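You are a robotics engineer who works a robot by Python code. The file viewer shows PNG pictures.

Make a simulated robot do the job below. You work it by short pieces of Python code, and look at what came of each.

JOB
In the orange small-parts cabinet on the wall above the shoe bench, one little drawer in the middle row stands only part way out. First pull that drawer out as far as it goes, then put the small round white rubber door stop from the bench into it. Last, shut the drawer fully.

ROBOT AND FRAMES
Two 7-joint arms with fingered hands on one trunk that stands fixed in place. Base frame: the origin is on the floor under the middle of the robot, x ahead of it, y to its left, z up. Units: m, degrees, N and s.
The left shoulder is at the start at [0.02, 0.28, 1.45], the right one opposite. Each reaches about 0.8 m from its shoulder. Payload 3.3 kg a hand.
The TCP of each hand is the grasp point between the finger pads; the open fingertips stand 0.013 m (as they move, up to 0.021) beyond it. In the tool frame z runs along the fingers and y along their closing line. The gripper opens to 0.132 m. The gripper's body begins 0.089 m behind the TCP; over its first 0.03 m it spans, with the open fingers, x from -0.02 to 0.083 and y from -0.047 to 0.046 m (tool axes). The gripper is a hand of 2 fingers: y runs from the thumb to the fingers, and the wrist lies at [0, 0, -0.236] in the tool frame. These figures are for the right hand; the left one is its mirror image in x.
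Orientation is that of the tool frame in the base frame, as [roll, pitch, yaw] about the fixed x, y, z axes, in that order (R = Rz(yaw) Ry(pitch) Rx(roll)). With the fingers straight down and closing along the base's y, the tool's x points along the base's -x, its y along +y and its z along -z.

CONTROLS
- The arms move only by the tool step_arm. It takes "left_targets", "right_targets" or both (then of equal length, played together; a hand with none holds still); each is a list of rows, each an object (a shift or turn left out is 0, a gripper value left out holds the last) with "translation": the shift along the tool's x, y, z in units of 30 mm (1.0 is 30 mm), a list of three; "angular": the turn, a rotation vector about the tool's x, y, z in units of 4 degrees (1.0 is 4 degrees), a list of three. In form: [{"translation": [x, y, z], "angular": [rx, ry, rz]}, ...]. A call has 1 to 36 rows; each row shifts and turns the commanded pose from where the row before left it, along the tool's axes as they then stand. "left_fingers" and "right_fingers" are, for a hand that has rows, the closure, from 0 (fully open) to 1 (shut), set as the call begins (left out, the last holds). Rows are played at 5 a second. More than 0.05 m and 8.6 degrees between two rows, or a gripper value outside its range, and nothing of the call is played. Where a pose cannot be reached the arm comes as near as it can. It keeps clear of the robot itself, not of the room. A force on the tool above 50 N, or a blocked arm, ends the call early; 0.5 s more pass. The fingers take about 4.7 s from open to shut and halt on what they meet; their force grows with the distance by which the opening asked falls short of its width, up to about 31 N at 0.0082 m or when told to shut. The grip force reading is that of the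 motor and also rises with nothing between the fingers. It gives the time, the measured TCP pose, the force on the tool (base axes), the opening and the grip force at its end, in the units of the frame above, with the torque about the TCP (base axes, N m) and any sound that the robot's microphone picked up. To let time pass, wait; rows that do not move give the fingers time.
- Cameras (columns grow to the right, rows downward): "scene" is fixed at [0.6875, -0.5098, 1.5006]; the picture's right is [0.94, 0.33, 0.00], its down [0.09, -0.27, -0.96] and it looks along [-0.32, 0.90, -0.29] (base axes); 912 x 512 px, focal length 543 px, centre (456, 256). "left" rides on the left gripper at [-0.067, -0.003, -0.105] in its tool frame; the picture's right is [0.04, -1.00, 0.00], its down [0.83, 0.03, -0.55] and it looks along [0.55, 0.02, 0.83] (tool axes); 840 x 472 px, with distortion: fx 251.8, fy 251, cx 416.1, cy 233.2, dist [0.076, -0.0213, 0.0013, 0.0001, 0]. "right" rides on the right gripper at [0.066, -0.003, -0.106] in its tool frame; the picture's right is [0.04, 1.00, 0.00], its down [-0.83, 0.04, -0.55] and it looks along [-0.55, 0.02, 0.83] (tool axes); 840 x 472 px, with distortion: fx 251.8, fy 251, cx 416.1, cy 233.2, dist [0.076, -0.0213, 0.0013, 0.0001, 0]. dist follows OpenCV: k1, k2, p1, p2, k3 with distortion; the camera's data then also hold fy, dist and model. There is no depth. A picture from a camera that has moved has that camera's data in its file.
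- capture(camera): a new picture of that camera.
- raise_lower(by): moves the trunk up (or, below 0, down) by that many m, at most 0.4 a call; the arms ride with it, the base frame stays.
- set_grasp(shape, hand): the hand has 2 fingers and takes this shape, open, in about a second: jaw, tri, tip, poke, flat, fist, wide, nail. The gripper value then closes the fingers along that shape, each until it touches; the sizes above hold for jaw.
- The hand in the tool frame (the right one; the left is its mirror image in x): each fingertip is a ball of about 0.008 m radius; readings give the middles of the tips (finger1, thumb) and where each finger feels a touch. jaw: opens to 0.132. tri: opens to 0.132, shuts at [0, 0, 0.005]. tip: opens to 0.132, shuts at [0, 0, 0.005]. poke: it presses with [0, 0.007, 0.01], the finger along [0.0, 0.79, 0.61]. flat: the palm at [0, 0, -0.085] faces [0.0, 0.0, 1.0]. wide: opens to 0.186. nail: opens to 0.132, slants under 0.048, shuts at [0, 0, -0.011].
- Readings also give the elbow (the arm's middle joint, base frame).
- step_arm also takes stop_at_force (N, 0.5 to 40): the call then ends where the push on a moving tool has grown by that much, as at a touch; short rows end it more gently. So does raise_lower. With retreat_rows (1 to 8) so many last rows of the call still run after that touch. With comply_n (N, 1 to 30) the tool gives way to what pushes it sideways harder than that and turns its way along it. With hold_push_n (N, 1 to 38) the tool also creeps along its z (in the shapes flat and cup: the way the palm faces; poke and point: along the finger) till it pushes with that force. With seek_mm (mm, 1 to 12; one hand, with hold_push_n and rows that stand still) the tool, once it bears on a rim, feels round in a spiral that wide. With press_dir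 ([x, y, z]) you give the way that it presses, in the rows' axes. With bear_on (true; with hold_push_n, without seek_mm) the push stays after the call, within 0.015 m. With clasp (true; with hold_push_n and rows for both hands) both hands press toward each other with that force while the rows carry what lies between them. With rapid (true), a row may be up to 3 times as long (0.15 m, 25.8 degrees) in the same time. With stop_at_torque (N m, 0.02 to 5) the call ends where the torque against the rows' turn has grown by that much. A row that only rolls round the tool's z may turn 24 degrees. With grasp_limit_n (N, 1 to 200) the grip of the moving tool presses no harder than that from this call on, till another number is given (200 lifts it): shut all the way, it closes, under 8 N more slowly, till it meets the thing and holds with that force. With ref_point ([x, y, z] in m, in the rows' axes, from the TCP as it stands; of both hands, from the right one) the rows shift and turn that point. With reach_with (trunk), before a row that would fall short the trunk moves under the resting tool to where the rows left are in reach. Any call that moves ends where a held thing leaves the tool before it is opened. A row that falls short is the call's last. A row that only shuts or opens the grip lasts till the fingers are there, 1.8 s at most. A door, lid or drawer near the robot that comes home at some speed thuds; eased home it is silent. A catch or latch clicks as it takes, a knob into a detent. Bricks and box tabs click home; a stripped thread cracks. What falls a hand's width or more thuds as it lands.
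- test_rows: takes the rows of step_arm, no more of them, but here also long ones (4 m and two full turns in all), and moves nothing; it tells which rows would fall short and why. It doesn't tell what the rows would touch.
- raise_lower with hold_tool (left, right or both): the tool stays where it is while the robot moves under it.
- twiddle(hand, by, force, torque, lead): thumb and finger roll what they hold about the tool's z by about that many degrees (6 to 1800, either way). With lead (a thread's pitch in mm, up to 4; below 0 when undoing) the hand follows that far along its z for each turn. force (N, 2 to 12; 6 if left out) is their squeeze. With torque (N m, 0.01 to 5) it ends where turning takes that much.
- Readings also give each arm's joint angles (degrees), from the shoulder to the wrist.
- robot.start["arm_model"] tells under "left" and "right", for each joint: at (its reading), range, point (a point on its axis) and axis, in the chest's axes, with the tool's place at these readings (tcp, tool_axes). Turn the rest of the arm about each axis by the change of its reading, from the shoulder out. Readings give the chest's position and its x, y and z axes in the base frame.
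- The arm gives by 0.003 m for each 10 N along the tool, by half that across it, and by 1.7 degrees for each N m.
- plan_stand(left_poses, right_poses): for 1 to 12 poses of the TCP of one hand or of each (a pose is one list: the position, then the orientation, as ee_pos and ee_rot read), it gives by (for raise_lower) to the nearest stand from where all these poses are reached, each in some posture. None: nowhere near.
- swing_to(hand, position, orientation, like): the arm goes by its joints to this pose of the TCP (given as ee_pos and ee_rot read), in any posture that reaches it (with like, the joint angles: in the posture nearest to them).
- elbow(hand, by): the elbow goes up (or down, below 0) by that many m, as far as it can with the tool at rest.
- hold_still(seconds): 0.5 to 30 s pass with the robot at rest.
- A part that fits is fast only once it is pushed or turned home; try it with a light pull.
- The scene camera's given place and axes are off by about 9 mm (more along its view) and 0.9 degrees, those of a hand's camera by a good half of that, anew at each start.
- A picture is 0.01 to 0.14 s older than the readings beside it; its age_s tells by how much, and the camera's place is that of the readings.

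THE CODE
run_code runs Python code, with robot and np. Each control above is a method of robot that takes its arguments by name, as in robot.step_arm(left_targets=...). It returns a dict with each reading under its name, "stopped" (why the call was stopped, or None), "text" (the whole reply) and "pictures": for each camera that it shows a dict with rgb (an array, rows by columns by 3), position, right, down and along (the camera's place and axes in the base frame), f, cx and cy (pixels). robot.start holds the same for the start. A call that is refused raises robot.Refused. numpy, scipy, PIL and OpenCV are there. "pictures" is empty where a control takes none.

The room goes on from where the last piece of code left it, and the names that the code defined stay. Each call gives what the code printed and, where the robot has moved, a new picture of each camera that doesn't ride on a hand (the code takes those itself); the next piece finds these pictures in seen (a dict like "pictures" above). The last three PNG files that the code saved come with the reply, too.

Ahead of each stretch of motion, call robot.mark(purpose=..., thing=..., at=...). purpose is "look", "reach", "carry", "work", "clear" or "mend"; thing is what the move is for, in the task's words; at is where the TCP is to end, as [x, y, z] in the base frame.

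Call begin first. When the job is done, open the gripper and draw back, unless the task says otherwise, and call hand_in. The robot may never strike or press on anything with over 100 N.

Request:
begin()

```text
The code runs in /workdir/runs/start0.
time_s: 0.0
left_ee_pos: [0.2152, 0.2724, 1.4624]
left_ee_rot: [-179.9, 0.1, -180.0]
left_contact_force: [-0.2, 1.2, 0.0]
left_wrist_torque: [0.01, 0.02, 0.01]
left_width: 0.1323
left_grip_force: 0.1
left_shape: jaw
left_fingertips: [[-0.0004, 0.0738, 0.0047], [0.0003, -0.0747, 0.0048]]
left_joint angles: [-3.7, 146.7, 58.5, 119.6, -83.6, 69.8, -110.8]
left_elbow: [0.0509, 0.4158, 1.7017]
right_ee_pos: [0.2838, 0.0081, 1.4855]
right_ee_rot: [-179.9, 0.0, -180.0]
right_contact_force: [0.9, -0.1, 0.0]
right_wrist_torque: [-0.02, -0.04, 0.0]
right_width: 0.1317
right_grip_force: 0.2
right_shape: jaw
right_fingertips: [[0.0004, 0.0743, 0.0039], [-0.0008, -0.0738, 0.0045]]
right_joint angles: [166.2, -15.2, -125.3, 73.3, -37.8, 85.4, 108.3]
right_elbow: [0.1033, -0.182, 1.7139]
trunk travel left (down, up): [-0.731, 0.03]
chest position: [0.0043, 0.0012, 1.4497]
chest axes: [[1.0, 0.0002, -0.002], [-0.0002, 1.0, -0.0015], [0.002, 0.0015, 1.0]]
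at 0 s; pictures: scene
```

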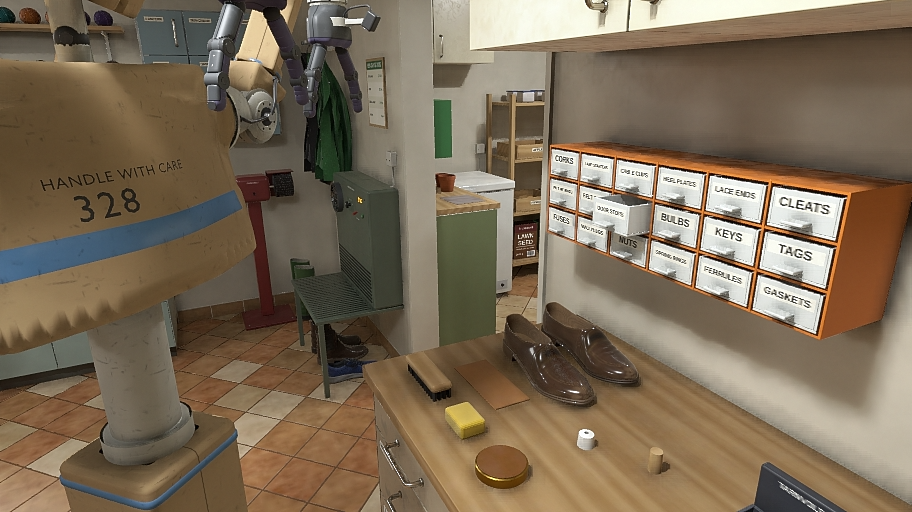

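```python
from PIL import Image
import json
s=robot.start
print(s.keys())
print(s['arm_model'])
def meta(p): return {k:(v if k!='rgb' else v.shape) for k,v in p.items()}
p0=s['pictures']['scene']; print(meta(p0))
def crop(p,box,sc,name):
    im=Image.fromarray(p['rgb']).crop(box); im=im.resize((int(im.width*sc),int(im.height*sc)),Image.LANCZOS); im.save(name)
crop(p0,(530,120,912,360),3.5,'a.png')
L0=robot.capture(camera='left'); R0=robot.capture(camera='right')
print(L0.keys())
pl0=L0['pictures']['left']; pr0=R0['pictures']['right']
print(meta(pl0)); print(meta(pr0))
Image.fromarray(pl0['rgb']).save('l.png'); Image.fromarray(pr0['rgb']).save('r.png')
```

```text
dict_keys(['stopped', 'text', 'time_s', 'left_ee_pos', 'left_ee_rot', 'left_contact_force', 'left_wrist_torque', 'left_width', 'left_grip_force', 'left_shape', 'left_fingertips', 'left_joint angles', 'left_elbow', 'right_ee_pos', 'right_ee_rot', 'right_contact_force', 'right_wrist_torque', 'right_width', 'right_grip_force', 'right_shape', 'right_fingertips', 'right_joint angles', 'right_elbow', 'trunk travel left (down, up)', 'chest position', 'chest axes', 'pictures', 'arm_model'])
{'left': {'at': [-3.74, 146.66, 58.51, 119.64, -83.61, 69.76, -110.85], 'range': [[-66.0, 170.0], [-23.0, 147.0], [-147.0, 147.0], [2.0, 144.0], [-84.0, 84.0], [-115.0, 115.0], [-172.0, 172.0]], 'point': [[0.0172, 0.212, 0.0013], [0.0172, 0.278, 0.0014], [0.0219, 0.3259, 0.0743], [0.0482, 0.4175, 0.2567], [0.1469, 0.2446, 0.2761], [0.209, 0.2683, 0.252], [0.2093, 0.2683, 0.197]], 'axis': [[0.0, -1.0, -0.0015], [0.998, 0.0001, -0.0633], [-0.0529, -0.5483, -0.8346], [0.8328, 0.437, -0.3398], [-0.3185, -0.1238, -0.9398], [-0.3573, 0.934, -0.002], [-0.0049, 0.0002, 1.0]], 'slides': [False, False, False, False, False, False, False], 'tcp':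 [0.2102, 0.2682, 0.0156], 'tool_axes': [[-1.0, -0.0015, -0.0049], [-0.0015, 1.0, -0.0003], [0.0049, -0.0002, -1.0]]}, 'right': {'at': [166.16, -15.17, -125.32, 73.3, -37.78, 85.43, 108.31], 'range': [[-66.0, 170.0], [-23.0, 147.0], [-147.0, 147.0], [2.0, 144.0], [-84.0, 84.0], [-115.0, 115.0], [-172.0, 172.0]], 'point': [[0.0172, -0.2164, 0.0006], [0.0172, -0.2824, 0.0005], [0.0372, -0.2597, 0.0825], [0.0984, -0.1843, 0.2639], [0.2104, -0.0194, 0.2804], [0.2774, 0.0028, 0.2751], [0.2776, 0.0029, 0.2201]], 'axis': [[0.0, -1.0, -0.0015], [0.9714, 0.0004, -0.2373], [0.229, 0.2602, 0.938], [-0.8285, 0.558, 0.0475], [0.0725, 0.0227, 0.9971], [-0.3146, 0.9492, 0.0012], [0.0032, 0.0024, -1.0]], 'slides': [False, False, False, False, False, False, False], 'tcp': [0.2782, 0.0033, 0.0387], 'tool_axes': [[-1.0, -0.0005, -0.0032], [-0.0005, 1.0, 0.0024], [0.0032, 0.0024, -1.0]]}}
{'position': array([ 0.6875, -0.5098,  1.5006]), 'right': array([0.944 , 0.3299, 0.    ]), 'down': array([ 0.0947, -0.271 , -0.9579]), 'along': array([-0.316 ,  0.9043, -0.2871]), 'f': 542.8, 'cx': 456.0, 'cy': 256.0, 'age_s': 0.056, 'rgb': (512, 912, 3)}
dict_keys(['stopped', 'text', 'taken', 'pictures'])
{'position': array([0.2818, 0.2695, 1.5702]), 'right': array([-0.0392, -0.9992,  0.0045]), 'down': array([-0.8332,  0.0351,  0.552 ]), 'along': array([-0.5516,  0.0178, -0.8339]), 'f': 251.8, 'cx': 416.1, 'cy': 233.2, 'fy': 251.0, 'dist': array([ 0.076 , -0.0213,  0.0013,  0.0001,  0.    ]), 'model': 'radial', 'age_s': 0.041, 'rgb': (472, 840, 3)}
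{'position': array([0.2163, 0.006 , 1.5929]), 'right': array([-0.0421,  0.9991, -0.001 ]), 'down': array([0.8324, 0.0357, 0.5531]), 'along': array([ 0.5527,  0.0225, -0.8331]), 'f': 251.8, 'cx': 416.1, 'cy': 233.2, 'fy': 251.0, 'dist': array([ 0.076 , -0.0213,  0.0013,  0.0001,  0.    ]), 'model': 'radial', 'age_s': 0.025, 'rgb': (472, 840, 3)}
at 0 s; pictures: a.png, l.png, r.png
```

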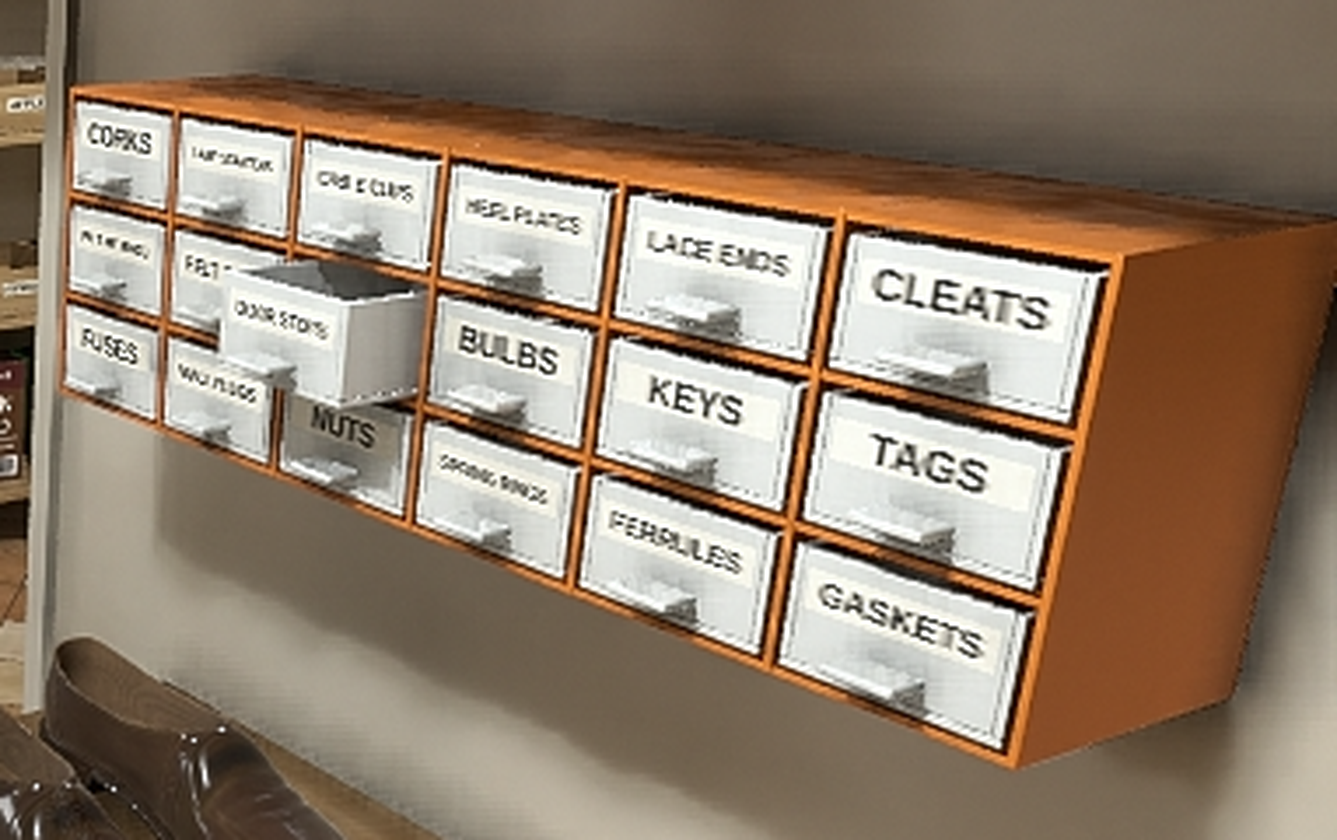

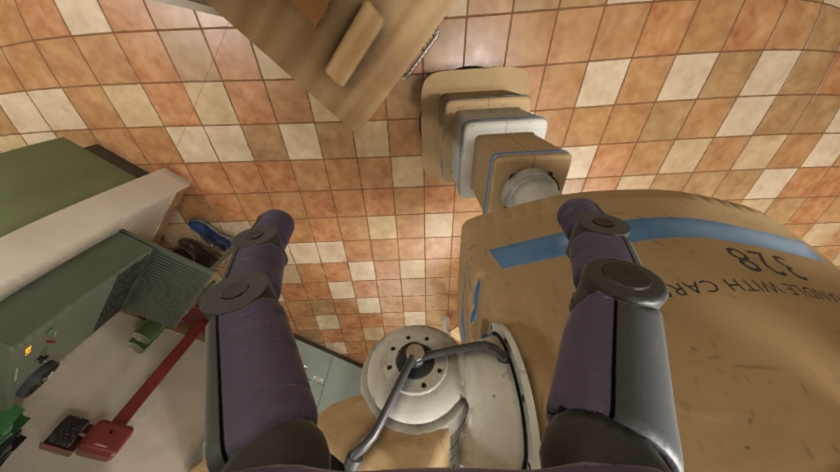

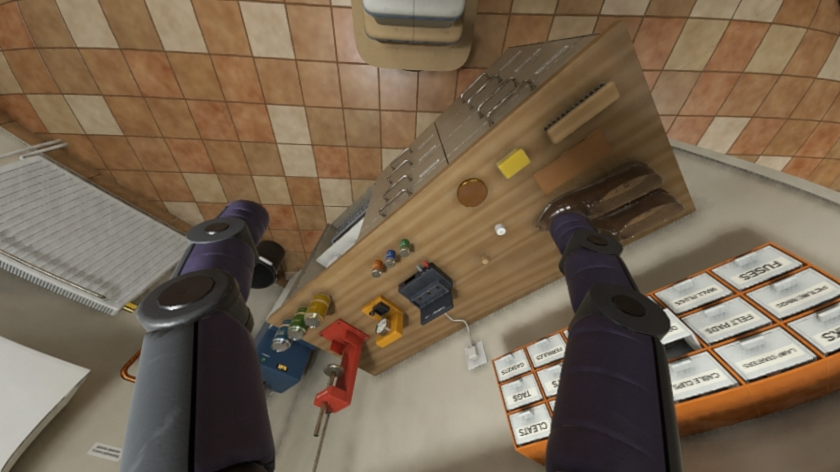

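```python
import cv2
from PIL import ImageDraw
from scipy.spatial.transform import Rotation as Rot
def ray(p,u,v):
    if 'dist' in p:
        K=np.array([[p['f'],0,p['cx']],[0,p['fy'],p['cy']],[0,0,1]])
        x,y=cv2.undistortPointsIter(np.array([[[u,v]]],float),K,np.array(p['dist'],float),None,None,(cv2.TERM_CRITERIA_COUNT|cv2.TERM_CRITERIA_EPS,100,1e-9))[0,0]
    else: x=(u-p['cx'])/p['f']; y=(v-p['cy'])/p['f']
    d=np.array(p['along'])+x*np.array(p['right'])+y*np.array(p['down'])
    return np.array(p['position']),d/np.linalg.norm(d)
def proj(p,X):
    X=np.atleast_2d(X)-np.array(p['position'])
    c=np.stack([X@p['right'],X@p['down'],X@p['along']],1)
    x=c[:,0]/c[:,2]; y=c[:,1]/c[:,2]
    if 'dist' in p:
        k1,k2,p1,p2,k3=p['dist']; r2=x*x+y*y; g=1+k1*r2+k2*r2**2+k3*r2**3
        x,y=x*g+2*p1*x*y+p2*(r2+2*x*x), y*g+p1*(r2+2*y*y)+2*p2*x*y
    return np.stack([p['cx']+p['f']*x,p['cy']+p.get('fy',p['f'])*y],1)
def tri(*obs):
    A=np.zeros((3,3));b=np.zeros(3);rs=[]
    for p,u,v in obs:
        o,d=ray(p,u,v);M=np.eye(3)-np.outer(d,d);A+=M;b+=M@o;rs.append((o,M))
    X=np.linalg.solve(A,b)
    return X,[round(float(np.linalg.norm(M@(X-o))),4) for o,M in rs]
def onplane(p,u,v,P,n):
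    o,d=ray(p,u,v); return o+d*((np.array(P)-o)@n)/(d@n)
def gcrop(p,box,sc,name,step=10,pts=None):
    im=Image.fromarray(p['rgb']).crop(box); im=im.resize((int(im.width*sc),int(im.height*sc)),Image.BICUBIC)
    d=ImageDraw.Draw(im)
    for u in range((box[0]//step+1)*step,box[2],step):
        x=(u-box[0]+.5)*sc; d.line([(x,0),(x,8)],fill=(255,0,0)); d.text((x-8,10),str(u),fill=(255,255,0))
        for v in range((box[1]//step+1)*step,box[3],step):
            y=(v-box[1]+.5)*sc; d.point([(x,y),(x+1,y),(x,y+1),(x-1,y),(x,y-1)],fill=(0,255,255))
    for v in range((box[1]//step+1)*step,box[3],step):
        y=(v-box[1]+.5)*sc; d.line([(0,y),(8,y)],fill=(255,0,0)); d.text((10,y-5),str(v),fill=(255,255,0))
    if pts is not None:
        for u,v in pts:
            x=(u-box[0]+.5)*sc;y=(v-box[1]+.5)*sc; d.ellipse([x-3,y-3,x+3,y+3],outline=(255,0,255))
    im.save(name)
gcrop(pr0,(480,220,840,472),4,'r.png',20)
gcrop(p0,(540,130,740,300),6,'a.png',10)
gcrop(p0,(730,160,912,350),6,'b.png',10)
```

```text
at 0 s; pictures: r.png, a.png, b.png
```

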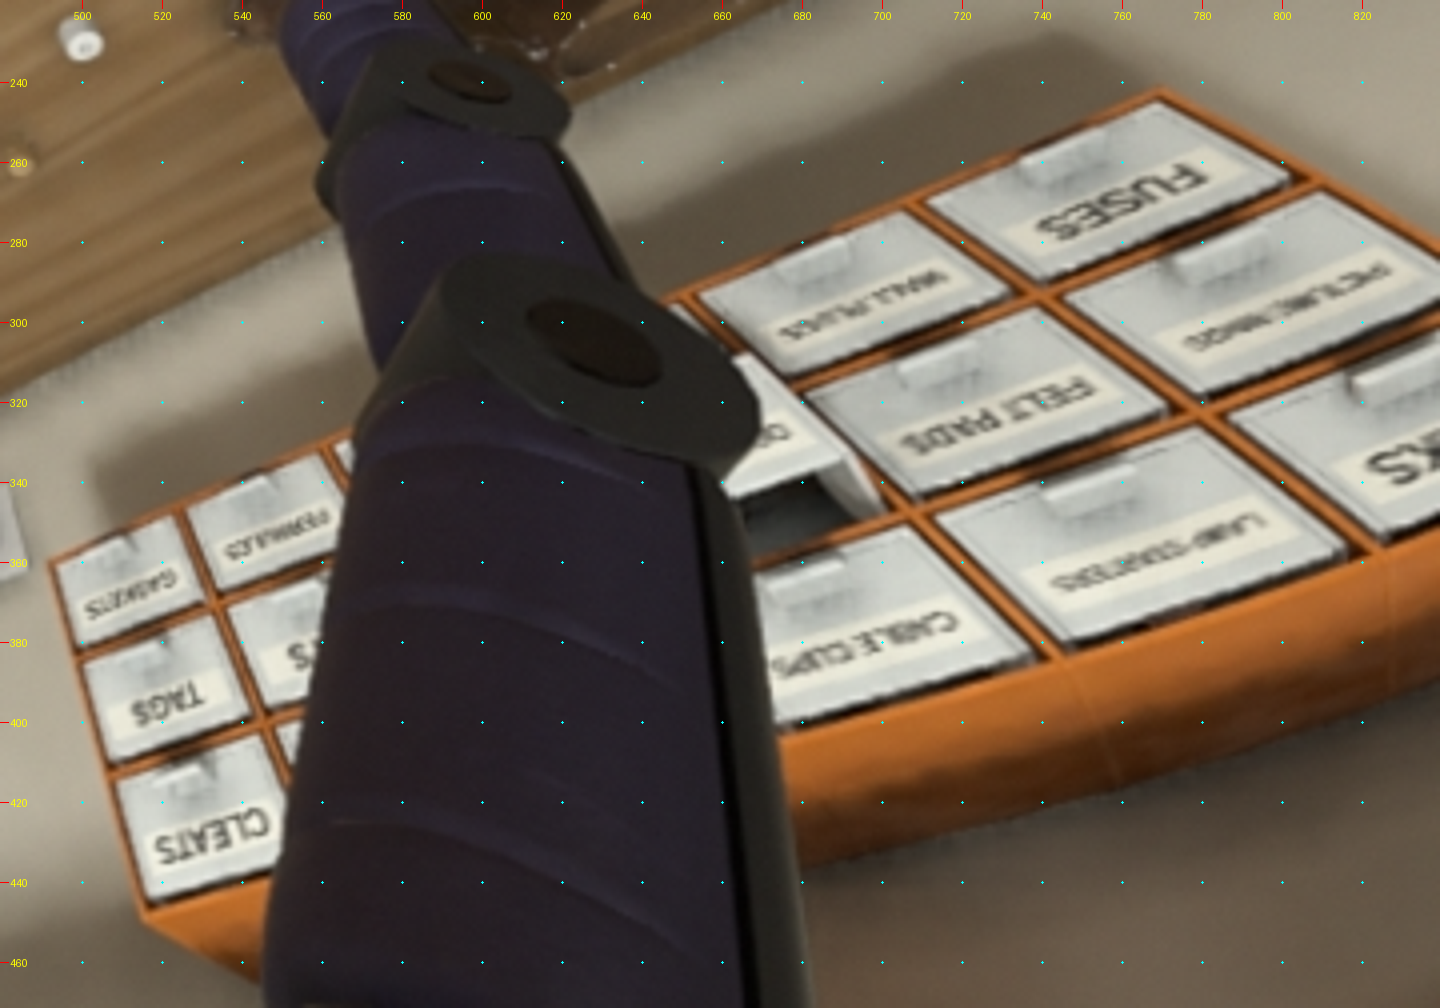

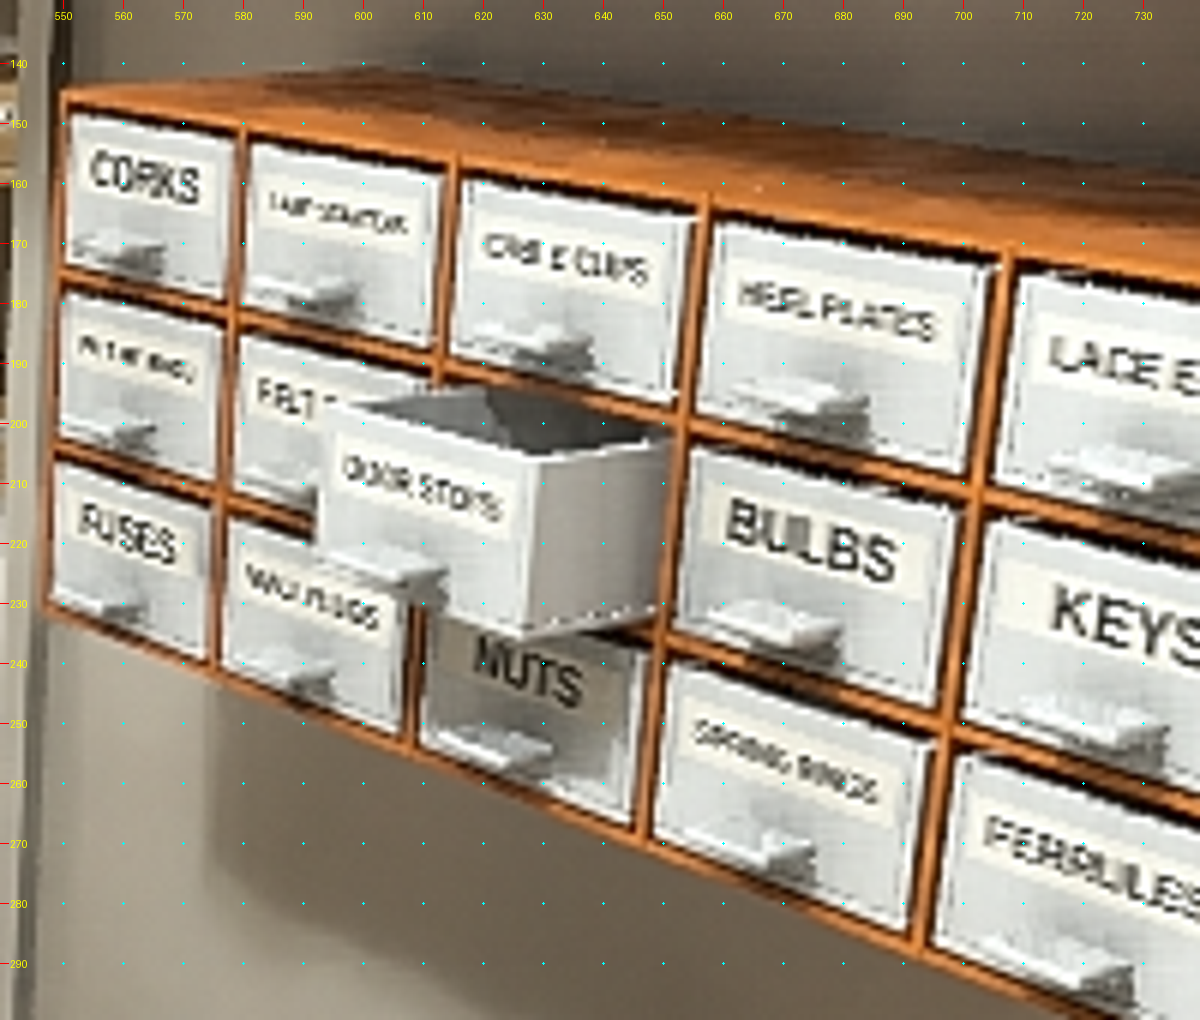

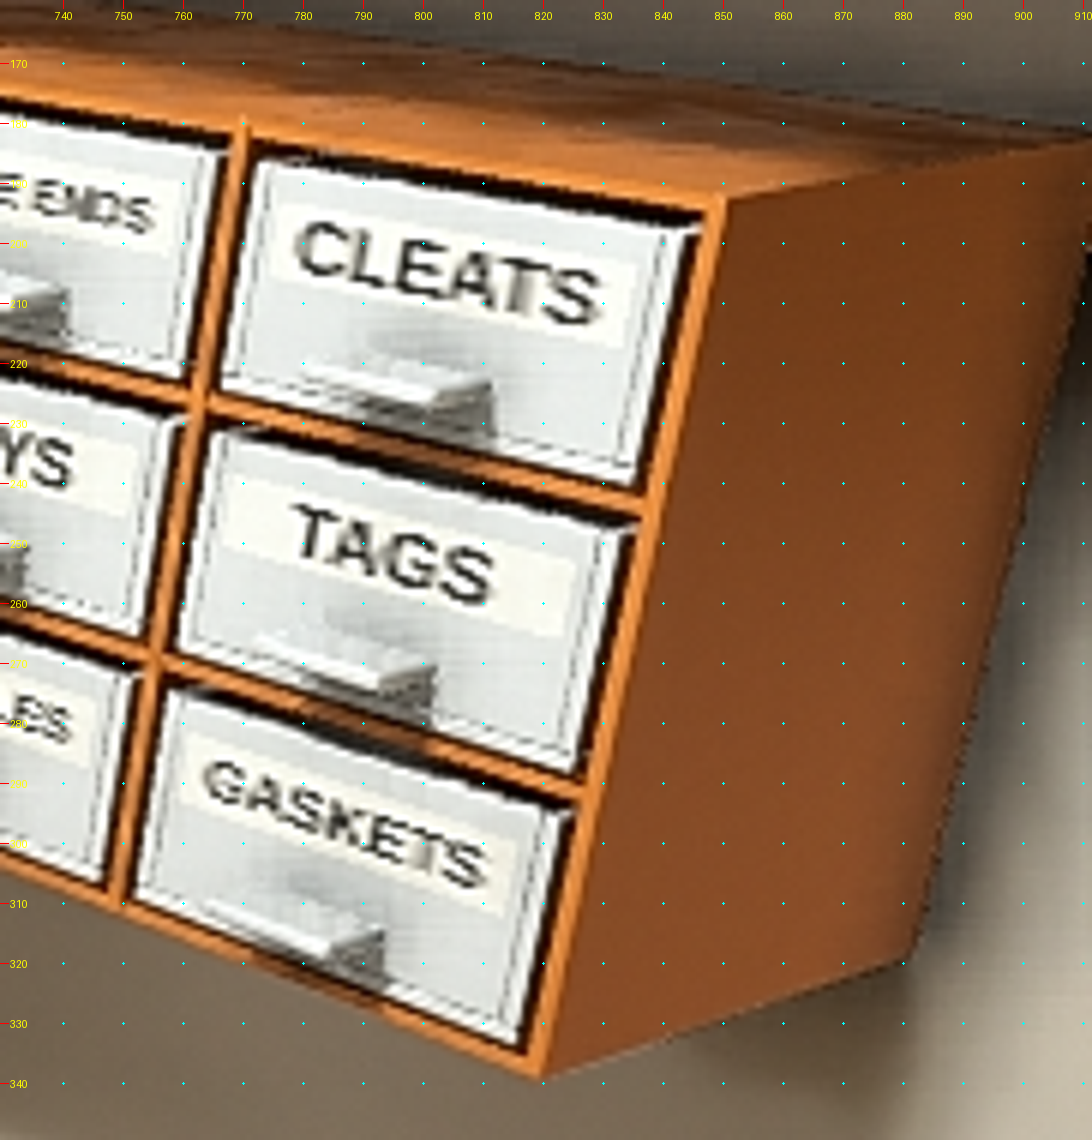

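```python
from scipy.optimize import least_squares
gs={(0,0):(550.3,145.3),(1,0):(580,150),(2,0):(615,156),(3,0):(657,163),(4,0):(707,171.3),(5,0):(769.5,181),(6,0):(848.5,193.7),
(0,1):(549.3,175.3),(1,1):(578,182.5),(2,1):(612.5,190.5),(3,1):(653.3,200),(4,1):(702,212),(5,1):(762.3,226),(6,1):(838,243.8),
(0,2):(548.3,204),(1,2):(576.3,212.3),(3,2):(649.8,235.6),(4,2):(697.3,251),(5,2):(755.3,269.5),(6,2):(828,292.2),
(0,3):(547.3,231),(1,3):(575,241.5),(2,3):(607.7,254.5),(3,3):(646.5,269.5),(4,3):(692.5,287.5),(5,3):(748.6,310),(6,3):(819,337.5)}
gr={(0,3):(769.5,242.5),(0,2):(806,265),(1,3):(707.5,269.5),(1,2):(740,293),(1,1):(781,322.5),(1,0):(822,358),(2,3):(650.5,293),(2,2):(677,316.5),(2,1):(708,346.5),(2,0):(744.5,384),(6,3):(492,359.5),(6,2):(498.3,383.3),(6,1):(506,413),(6,0):(516,447.5),(5,3):(525,346),(5,2):(533.5,370.5),(5,1):(545,400),(4,3):(561,330.5)}
for k in gr:
    if k in gs:
        X,e=tri((p0,*gs[k]),(pr0,*gr[k])); print(k,X.round(4),e)
def adj(p,d):
    q=dict(p); R=Rot.from_rotvec(d[3:]).as_matrix()
    q['position']=np.array(p['position'])+d[:3]
    for k in ('right','down','along'): q[k]=R@np.array(p[k])
    return q
def node(x,i,j):
    a=x[3]; e=np.array([np.sin(a),-np.cos(a),0])
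    return x[:3]+e*x[4]*i-np.array([0,0,x[5]*j])
def res(x):
    a=adj(p0,x[6:12]); b=adj(pr0,x[12:18]); r=[]
    for k,v in gs.items(): r+=list((proj(a,node(x,*k))[0]-v)/0.5)
    for k,v in gr.items(): r+=list((proj(b,node(x,*k))[0]-v)/0.7)
    r+=list(x[6:9]/0.006)+list(x[9:12]/np.radians(0.55))+list(x[12:15]/0.003)+list(x[15:18]/np.radians(0.3))
    return np.array(r)
x0=np.r_[0.55,0.5,1.4,0.6,0.09,0.06,np.zeros(12)]
so=least_squares(res,x0); xs=so.x
print(xs[:6].round(4),np.degrees(xs[3]),xs[6:9].round(4),np.degrees(xs[9:12]).round(2),xs[12:15].round(4),np.degrees(xs[15:18]).round(2),np.sqrt(np.mean(so.fun**2)))
print(np.sqrt(np.diag(np.linalg.inv(so.jac.T@so.jac)))[:6])
gcrop(p0,(560,410,680,490),9,'a.png',10)
gcrop(pr0,(460,200,540,280),10,'r.png',10)
gcrop(p0,(580,180,660,250),14,'b.png',5)
```

```text
(0, 3) [0.484  0.6764 1.1943] [0.0112, 0.0112]
(0, 2) [0.4849 0.6703 1.2572] [0.0109, 0.0109]
(1, 3) [0.5547 0.6094 1.1934] [0.0109, 0.0109]
(1, 2) [0.5544 0.6079 1.2563] [0.0105, 0.0105]
(1, 1) [0.5547 0.6107 1.3184] [0.0093, 0.0093]
(1, 0) [0.5552 0.6039 1.3828] [0.0107, 0.0107]
(2, 3) [0.6272 0.5375 1.1925] [0.0104, 0.0104]
(2, 1) [0.6272 0.5409 1.3169] [0.0098, 0.0098]
(2, 0) [0.6272 0.5382 1.381 ] [0.0099, 0.0099]
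(6, 3) [0.9159 0.2528 1.1889] [0.009, 0.009]
(6, 2) [0.9155 0.2523 1.2517] [0.0088, 0.0088]
(6, 1) [0.9159 0.2516 1.3162] [0.0077, 0.0077]
(6, 0) [0.9169 0.2535 1.3785] [0.0071, 0.0071]
(5, 3) [0.8444 0.3267 1.1894] [0.0085, 0.0085]
(5, 2) [0.8441 0.3231 1.2531] [0.008, 0.008]
(5, 1) [0.8441 0.3224 1.3169] [0.0078, 0.0078]
(4, 3) [0.7719 0.3969 1.1909] [0.0094, 0.0094]
[0.4865 0.7034 1.3673 0.7817 0.1037 0.0646] 44.790130721389225 [-0.0026 -0.0028  0.0024] [-1.23  0.42 -0.35] [ 0.0007  0.0007 -0.0006] [0.37 0.12 0.22] 0.9330751001230756
[0.00503545 0.01023142 0.00416606 0.00536545 0.00113488 0.00072224]
at 0 s; pictures: a.png, r.png, b.png
```

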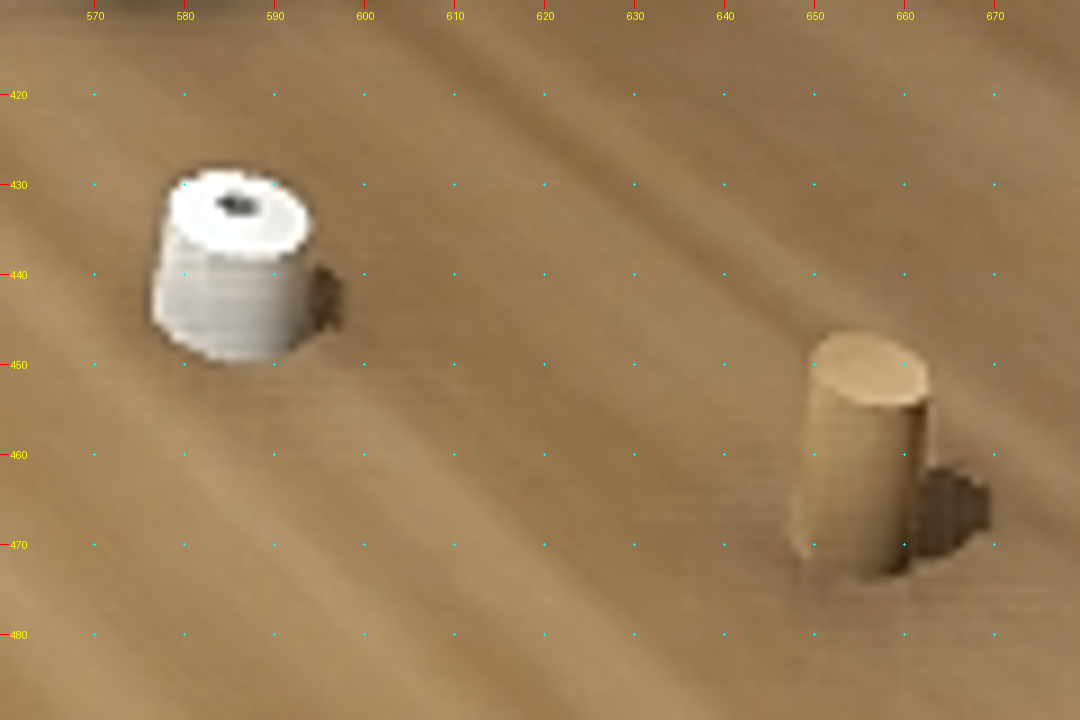

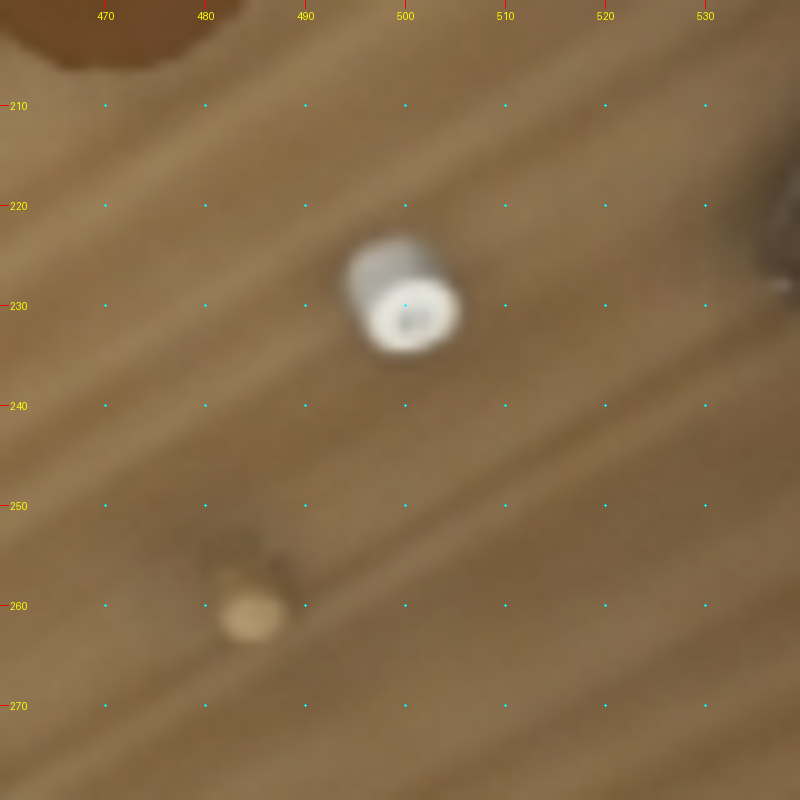

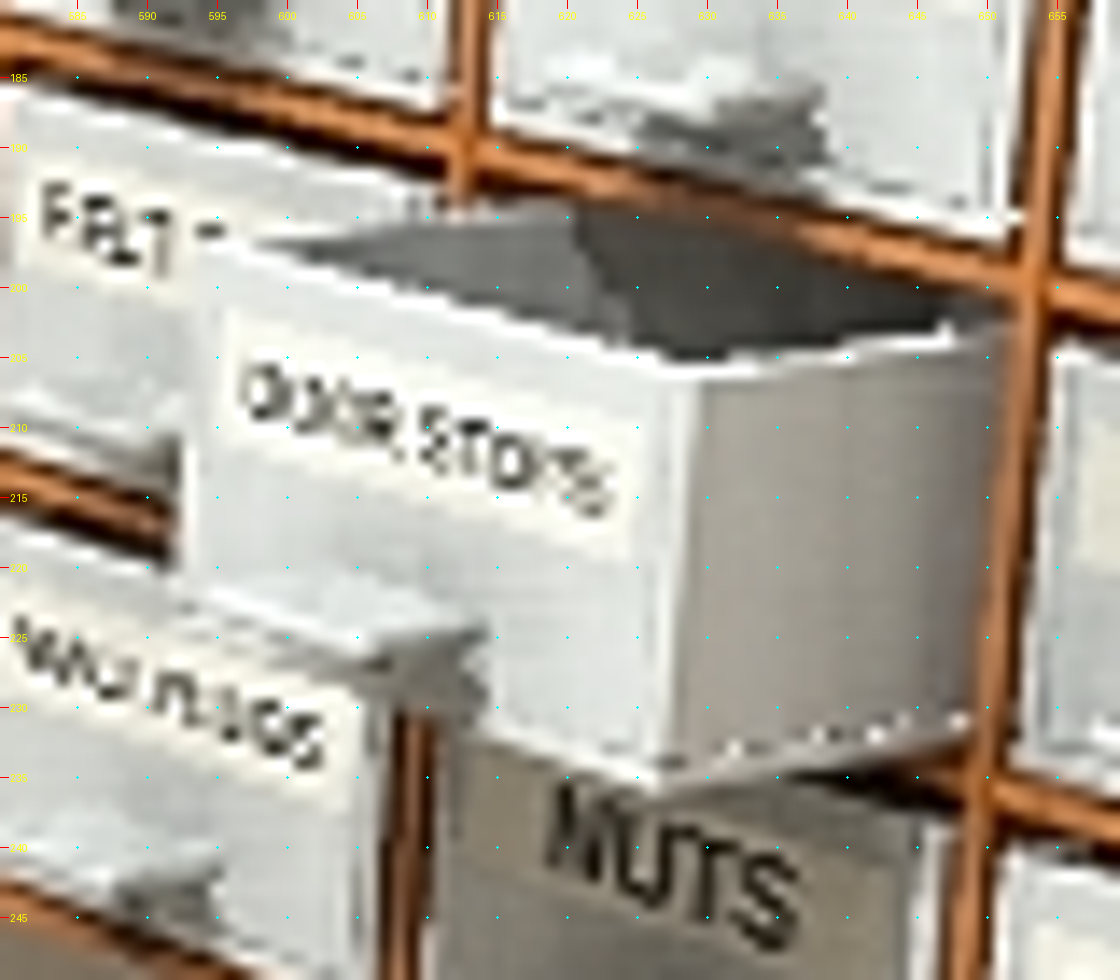

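```python
free={'stop':((586,433.3),(500.8,231)),'cork':((656,450.5),(484.7,261.2)),'tin':((502,463),(471.7,192.7))}
def res2(x):
    r=list(res(x[:18])); a=adj(p0,x[6:12]); b=adj(pr0,x[12:18])
    for i,(k,(u,v)) in enumerate(free.items()):
        X=x[18+3*i:21+3*i]; sg=0.5 if k!='tin' else 1.5
        r+=list((proj(a,X)[0]-u)/sg)+list((proj(b,X)[0]-v)/sg)
    return np.array(r)
x0=np.r_[xs,np.concatenate([tri((p0,*u),(pr0,*v))[0] for u,v in free.values()])]
so=least_squares(res2,x0); xs=so.x
print(xs[:6].round(4),np.degrees(xs[3]),xs[6:9].round(4),np.degrees(xs[9:12]).round(2),xs[12:15].round(4),np.degrees(xs[15:18]).round(2),np.sqrt(np.mean(so.fun**2)))
print(xs[18:].reshape(-1,3).round(4)); print(so.fun[-12:].round(1))
ps=adj(p0,xs[6:12]); prr=adj(pr0,xs[12:18])
a=xs[3]; E=np.array([np.sin(a),-np.cos(a),0]); N=np.array([np.cos(a),np.sin(a),0]); Z=np.array([0,0,1.])
C=node(xs,2.5,1.5); print('C',C)
def loc(X): return np.array([(X-C)@E,(X-C)@N,(X-C)@Z]).round(4)
# right side plane of drawer
for off in (0.046,):
  for uv in [(629.5,206.5),(627,236.3),(651,203),(649,231.8)]:
    print(uv,loc(onplane(ps,*uv,C+E*off,E)))
  print('left',loc(onplane(ps,593.5,197,C-E*off,E)),loc(onplane(prr,690,332.5,C-E*off,E)),loc(onplane(prr,666,308,C-E*off,E)))
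print('cab depth',loc(onplane(ps,881,319,node(xs,6,3),E)))
# tab on CLEATS: root right top
c6=node(xs,5.5,0.5)
for uv in [(811.5,222.7),(811.5,232.5),(790,218)]:
    X=onplane(ps,*uv,c6,N); print('tab root',loc(X-c6+C))
X=onplane(ps,811.5,222.7,c6,N)
for uv in [(802,224),(801,227)]:
    print('tab tip',loc(onplane(ps,*uv,X,E)-c6+C))
# wall cupboard
gcrop(p0,(765,205,825,245),18,'a.png',5)
gcrop(p0,(755,295,815,335),18,'b.png',5)
gcrop(pr0,(720,270,840,360),10,'r.png',10)
```

```text
[0.4866 0.7052 1.3676 0.7821 0.1038 0.0648] 44.81376615636925 [-0.0034 -0.0038  0.0042] [-1.29  0.45 -0.42] [ 0.0009  0.0009 -0.001 ] [0.42 0.07 0.28] 0.8963559909568772
[[0.6315 0.2925 0.9379]
 [0.7412 0.2608 0.9524]
 [0.5127 0.1851 0.9304]]
[-0.3  0.3  0.3  0.7 -0.1  0.1  0.1  0.3 -0.4  0.2  0.4  0.7]
C [0.66960288 0.52101197 1.27035268]
(629.5, 206.5) [ 0.046  -0.0478  0.0249]
(627, 236.3) [ 0.046  -0.0477 -0.0287]
(651, 203) [0.046  0.0018 0.0257]
(649, 231.8) [ 0.046   0.0037 -0.0273]
left [-0.046  -0.0504  0.0255] [-0.046  -0.0238  0.0129] [-0.046  -0.0388 -0.0342]
cab depth [ 0.3634  0.1462 -0.1015]
tab root [ 0.0147 -0.     -0.0126]
tab root [ 0.017  -0.     -0.0254]
tab root [-0.0145  0.     -0.0125]
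tab tip [ 0.0147 -0.0198 -0.0119]
tab tip [ 0.0147 -0.0207 -0.0158]
at 0 s; pictures: a.png, b.png, r.png
```

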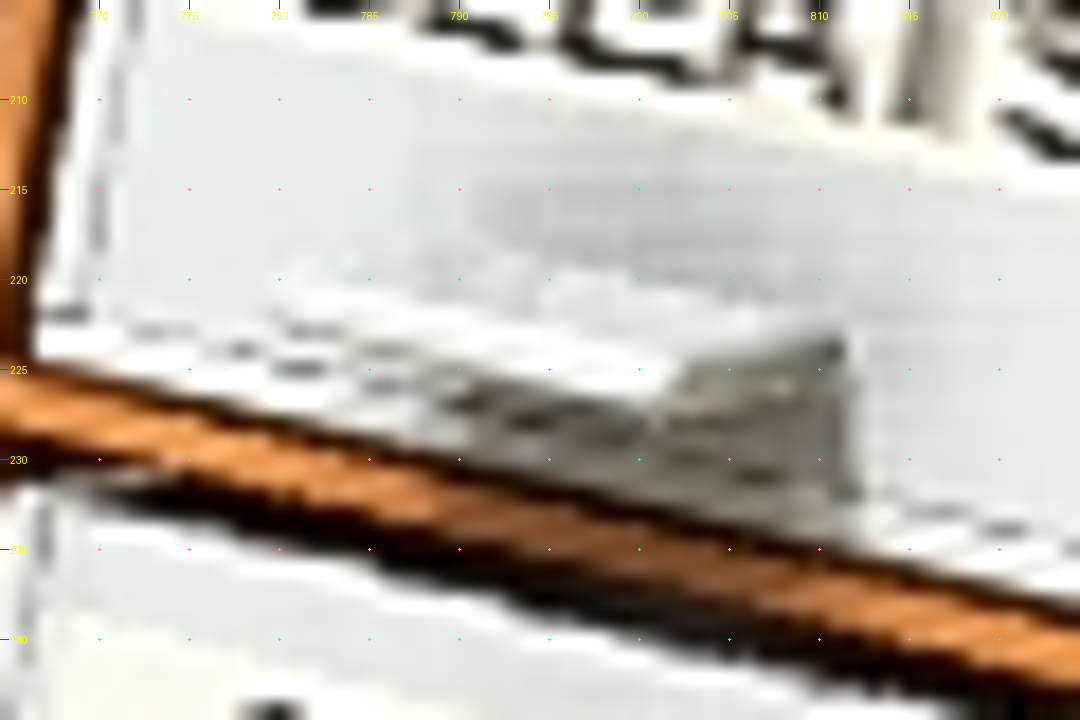

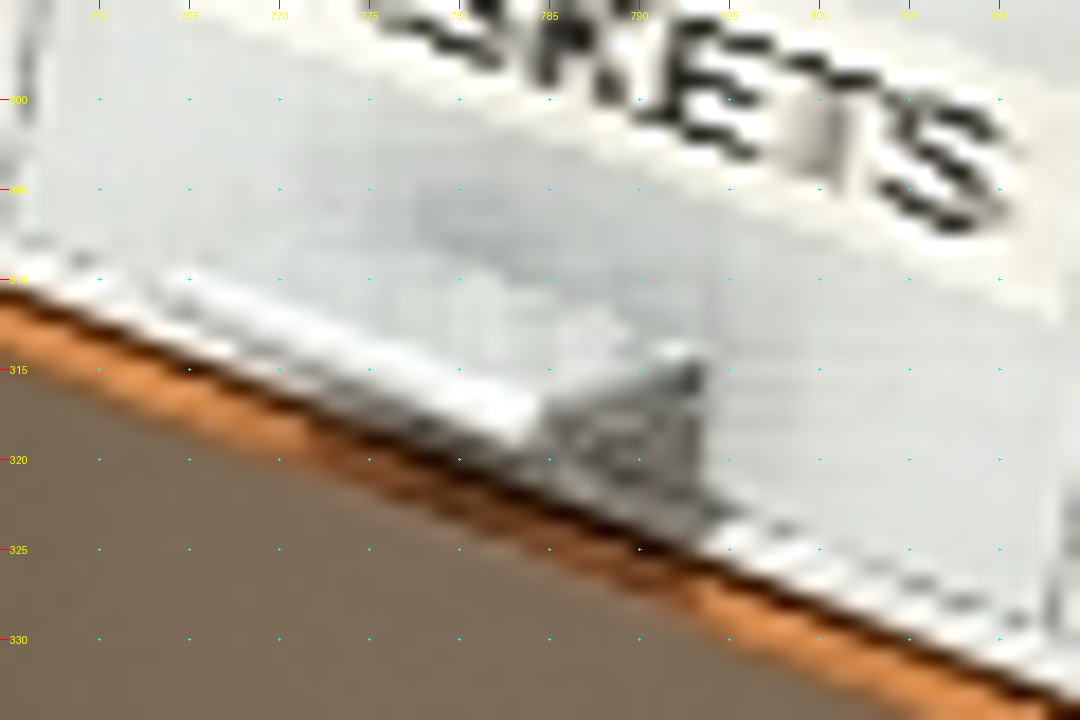

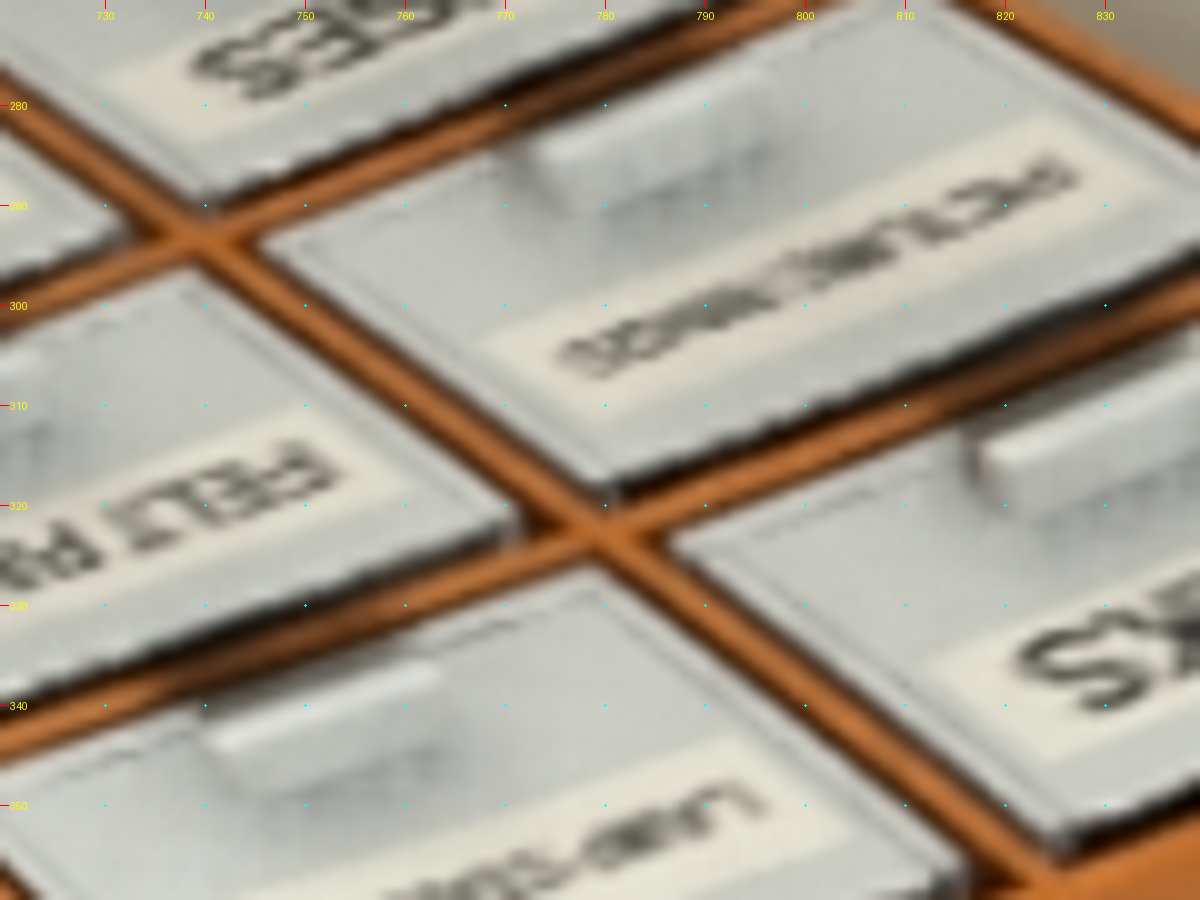

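```python
gcrop(p0,(440,0,912,120),3,'a.png',20)
gcrop(p0,(180,0,400,130),6,'b.png',10)
W=C+N*0.146
for uv in [(553,52),(700,42),(900,29)]:
    print('cupboard back',loc(onplane(ps,*uv,W,N)))
zb=onplane(ps,553,52,W,N)[2]
for uv in [(470,50),(628,33),(850,12)]:
    print('cupboard front',loc(onplane(ps,*uv,[0,0,zb],Z)))
S=xs[18:21].copy()
print('stop',S,loc(S))
o,d=ray(ps,585,444); 
t=np.linalg.norm((S-o)[:2])/np.linalg.norm(d[:2]); print('stop base',o+t*d, 'dia',16/542.8*((S-o)@ps['along'])/1.03)
zt=(o+t*d)[2]
for n,uv in dict(shoe_toe=(585,406),shoe_side=(540,398),shoe2=(632,387),tin=(502,472),sponge=(466,428),brush=(430,390),corner=(363,365),edge=(450,511),cork=(654,470)).items():
    X=onplane(ps,*uv,[0,0,zt],Z); print(n,X.round(3),loc(X))
def Rz_y(z,y):
    z=np.array(z,float);z/=np.linalg.norm(z);y=np.array(y,float);y=y-z*(y@z);y/=np.linalg.norm(y);return np.stack([np.cross(y,z),y,z],1)
def eul(R): return list(Rot.from_matrix(R).as_euler('xyz',degrees=True))
def Rm(e): return Rot.from_euler('xyz',e,degrees=True).as_matrix()
def Rdir(az,dn,roll=0):
    az=np.radians(az);dn=np.radians(dn)
    R=Rz_y([np.cos(az)*np.cos(dn),np.sin(az)*np.cos(dn),-np.sin(dn)],[-np.sin(az),np.cos(az),0])
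    return R@Rot.from_euler('z',roll,degrees=True).as_matrix()
def pose(P,R): return [float(v) for v in list(P)+eul(R)]
T=C-N*0.062-Z*0.014
for nm,ps_ in dict(tab0=[pose(T,Rdir(45,0))],tab90=[pose(T,Rdir(45,0,90))],tabm90=[pose(T,Rdir(45,0,-90))],stop45=[pose(S-Z*0.008,Rdir(10,45))],stop55=[pose(S-Z*0.008,Rdir(10,55))],stop65=[pose(S-Z*0.008,Rdir(10,65))],put45=[pose(C-N*0.04-Z*0.01,Rdir(45,45))],put55=[pose(C-N*0.04-Z*0.01,Rdir(45,55))],put65=[pose(C-N*0.04-Z*0.01,Rdir(45,65))]).items():
    r=robot.plan_stand(left_poses=ps_); print(nm,r['text'])
```

```text
cupboard back [-0.4671  0.146   0.3036]
cupboard back [-0.014   0.146   0.2975]
cupboard back [0.3066 0.146  0.2925]
cupboard front [-0.4262 -0.112   0.3036]
cupboard front [ 0.041  -0.0762  0.3036]
cupboard front [ 0.3376 -0.0226  0.3036]
stop [0.63151069 0.29251045 0.93788447] [ 0.1353 -0.1881 -0.3325]
stop base [0.63130721 0.29249716 0.91682621] dia 0.026177250781843558
shoe_toe [0.619 0.408 0.917] [ 0.0448 -0.1158 -0.3535]
shoe_side [0.533 0.409 0.917] [-0.0169 -0.1757 -0.3535]
shoe2 [0.701 0.504 0.917] [ 0.0344  0.0104 -0.3535]
tin [0.515 0.182 0.917] [ 0.1312 -0.3489 -0.3535]
sponge [0.425 0.274 0.917] [ 0.003  -0.3475 -0.3535]
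brush [0.318 0.372 0.917] [-0.142  -0.3548 -0.3535]
corner [0.14  0.422 0.917] [-0.3031 -0.4452 -0.3535]
edge [0.464 0.079 0.917] [ 0.168  -0.4574 -0.3535]
cork [0.742 0.26  0.917] [ 0.236  -0.133  -0.3535]
code5:27: UserWarning: Gimbal lock detected. Setting third angle to zero since it is not possible to uniquely determine all angles.
  for nm,ps_ in dict(tab0=[pose(T,Rdir(45,0))],tab90=[pose(T,Rdir(45,0,90))],tabm90=[pose(T,Rdir(45,0,-90))],stop45=[pose(S-Z*0.008,Rdir(10,45))],stop55=[pose(S-Z*0.008,Rdir(10,55))],stop65=[pose(S-Z*0.008,Rdir(10,65))],put45=[pose(C-N*0.04-Z*0.01,Rdir(45,45))],put55=[pose(C-N*0.04-Z*0.01,Rdir(45,55))],put65=[pose(C-N*0.04-Z*0.01,Rdir(45,65))]).items():
tab0 by: -0.1
tab90 by: -0.1
tabm90 by: -0.1
stop45 by: -0.3
stop55 by: -0.3
stop65 by: -0.3
put45 by: 0.0
put55 by: None
put65 by: None
at 0 s; pictures: scene, a.png, b.png
```

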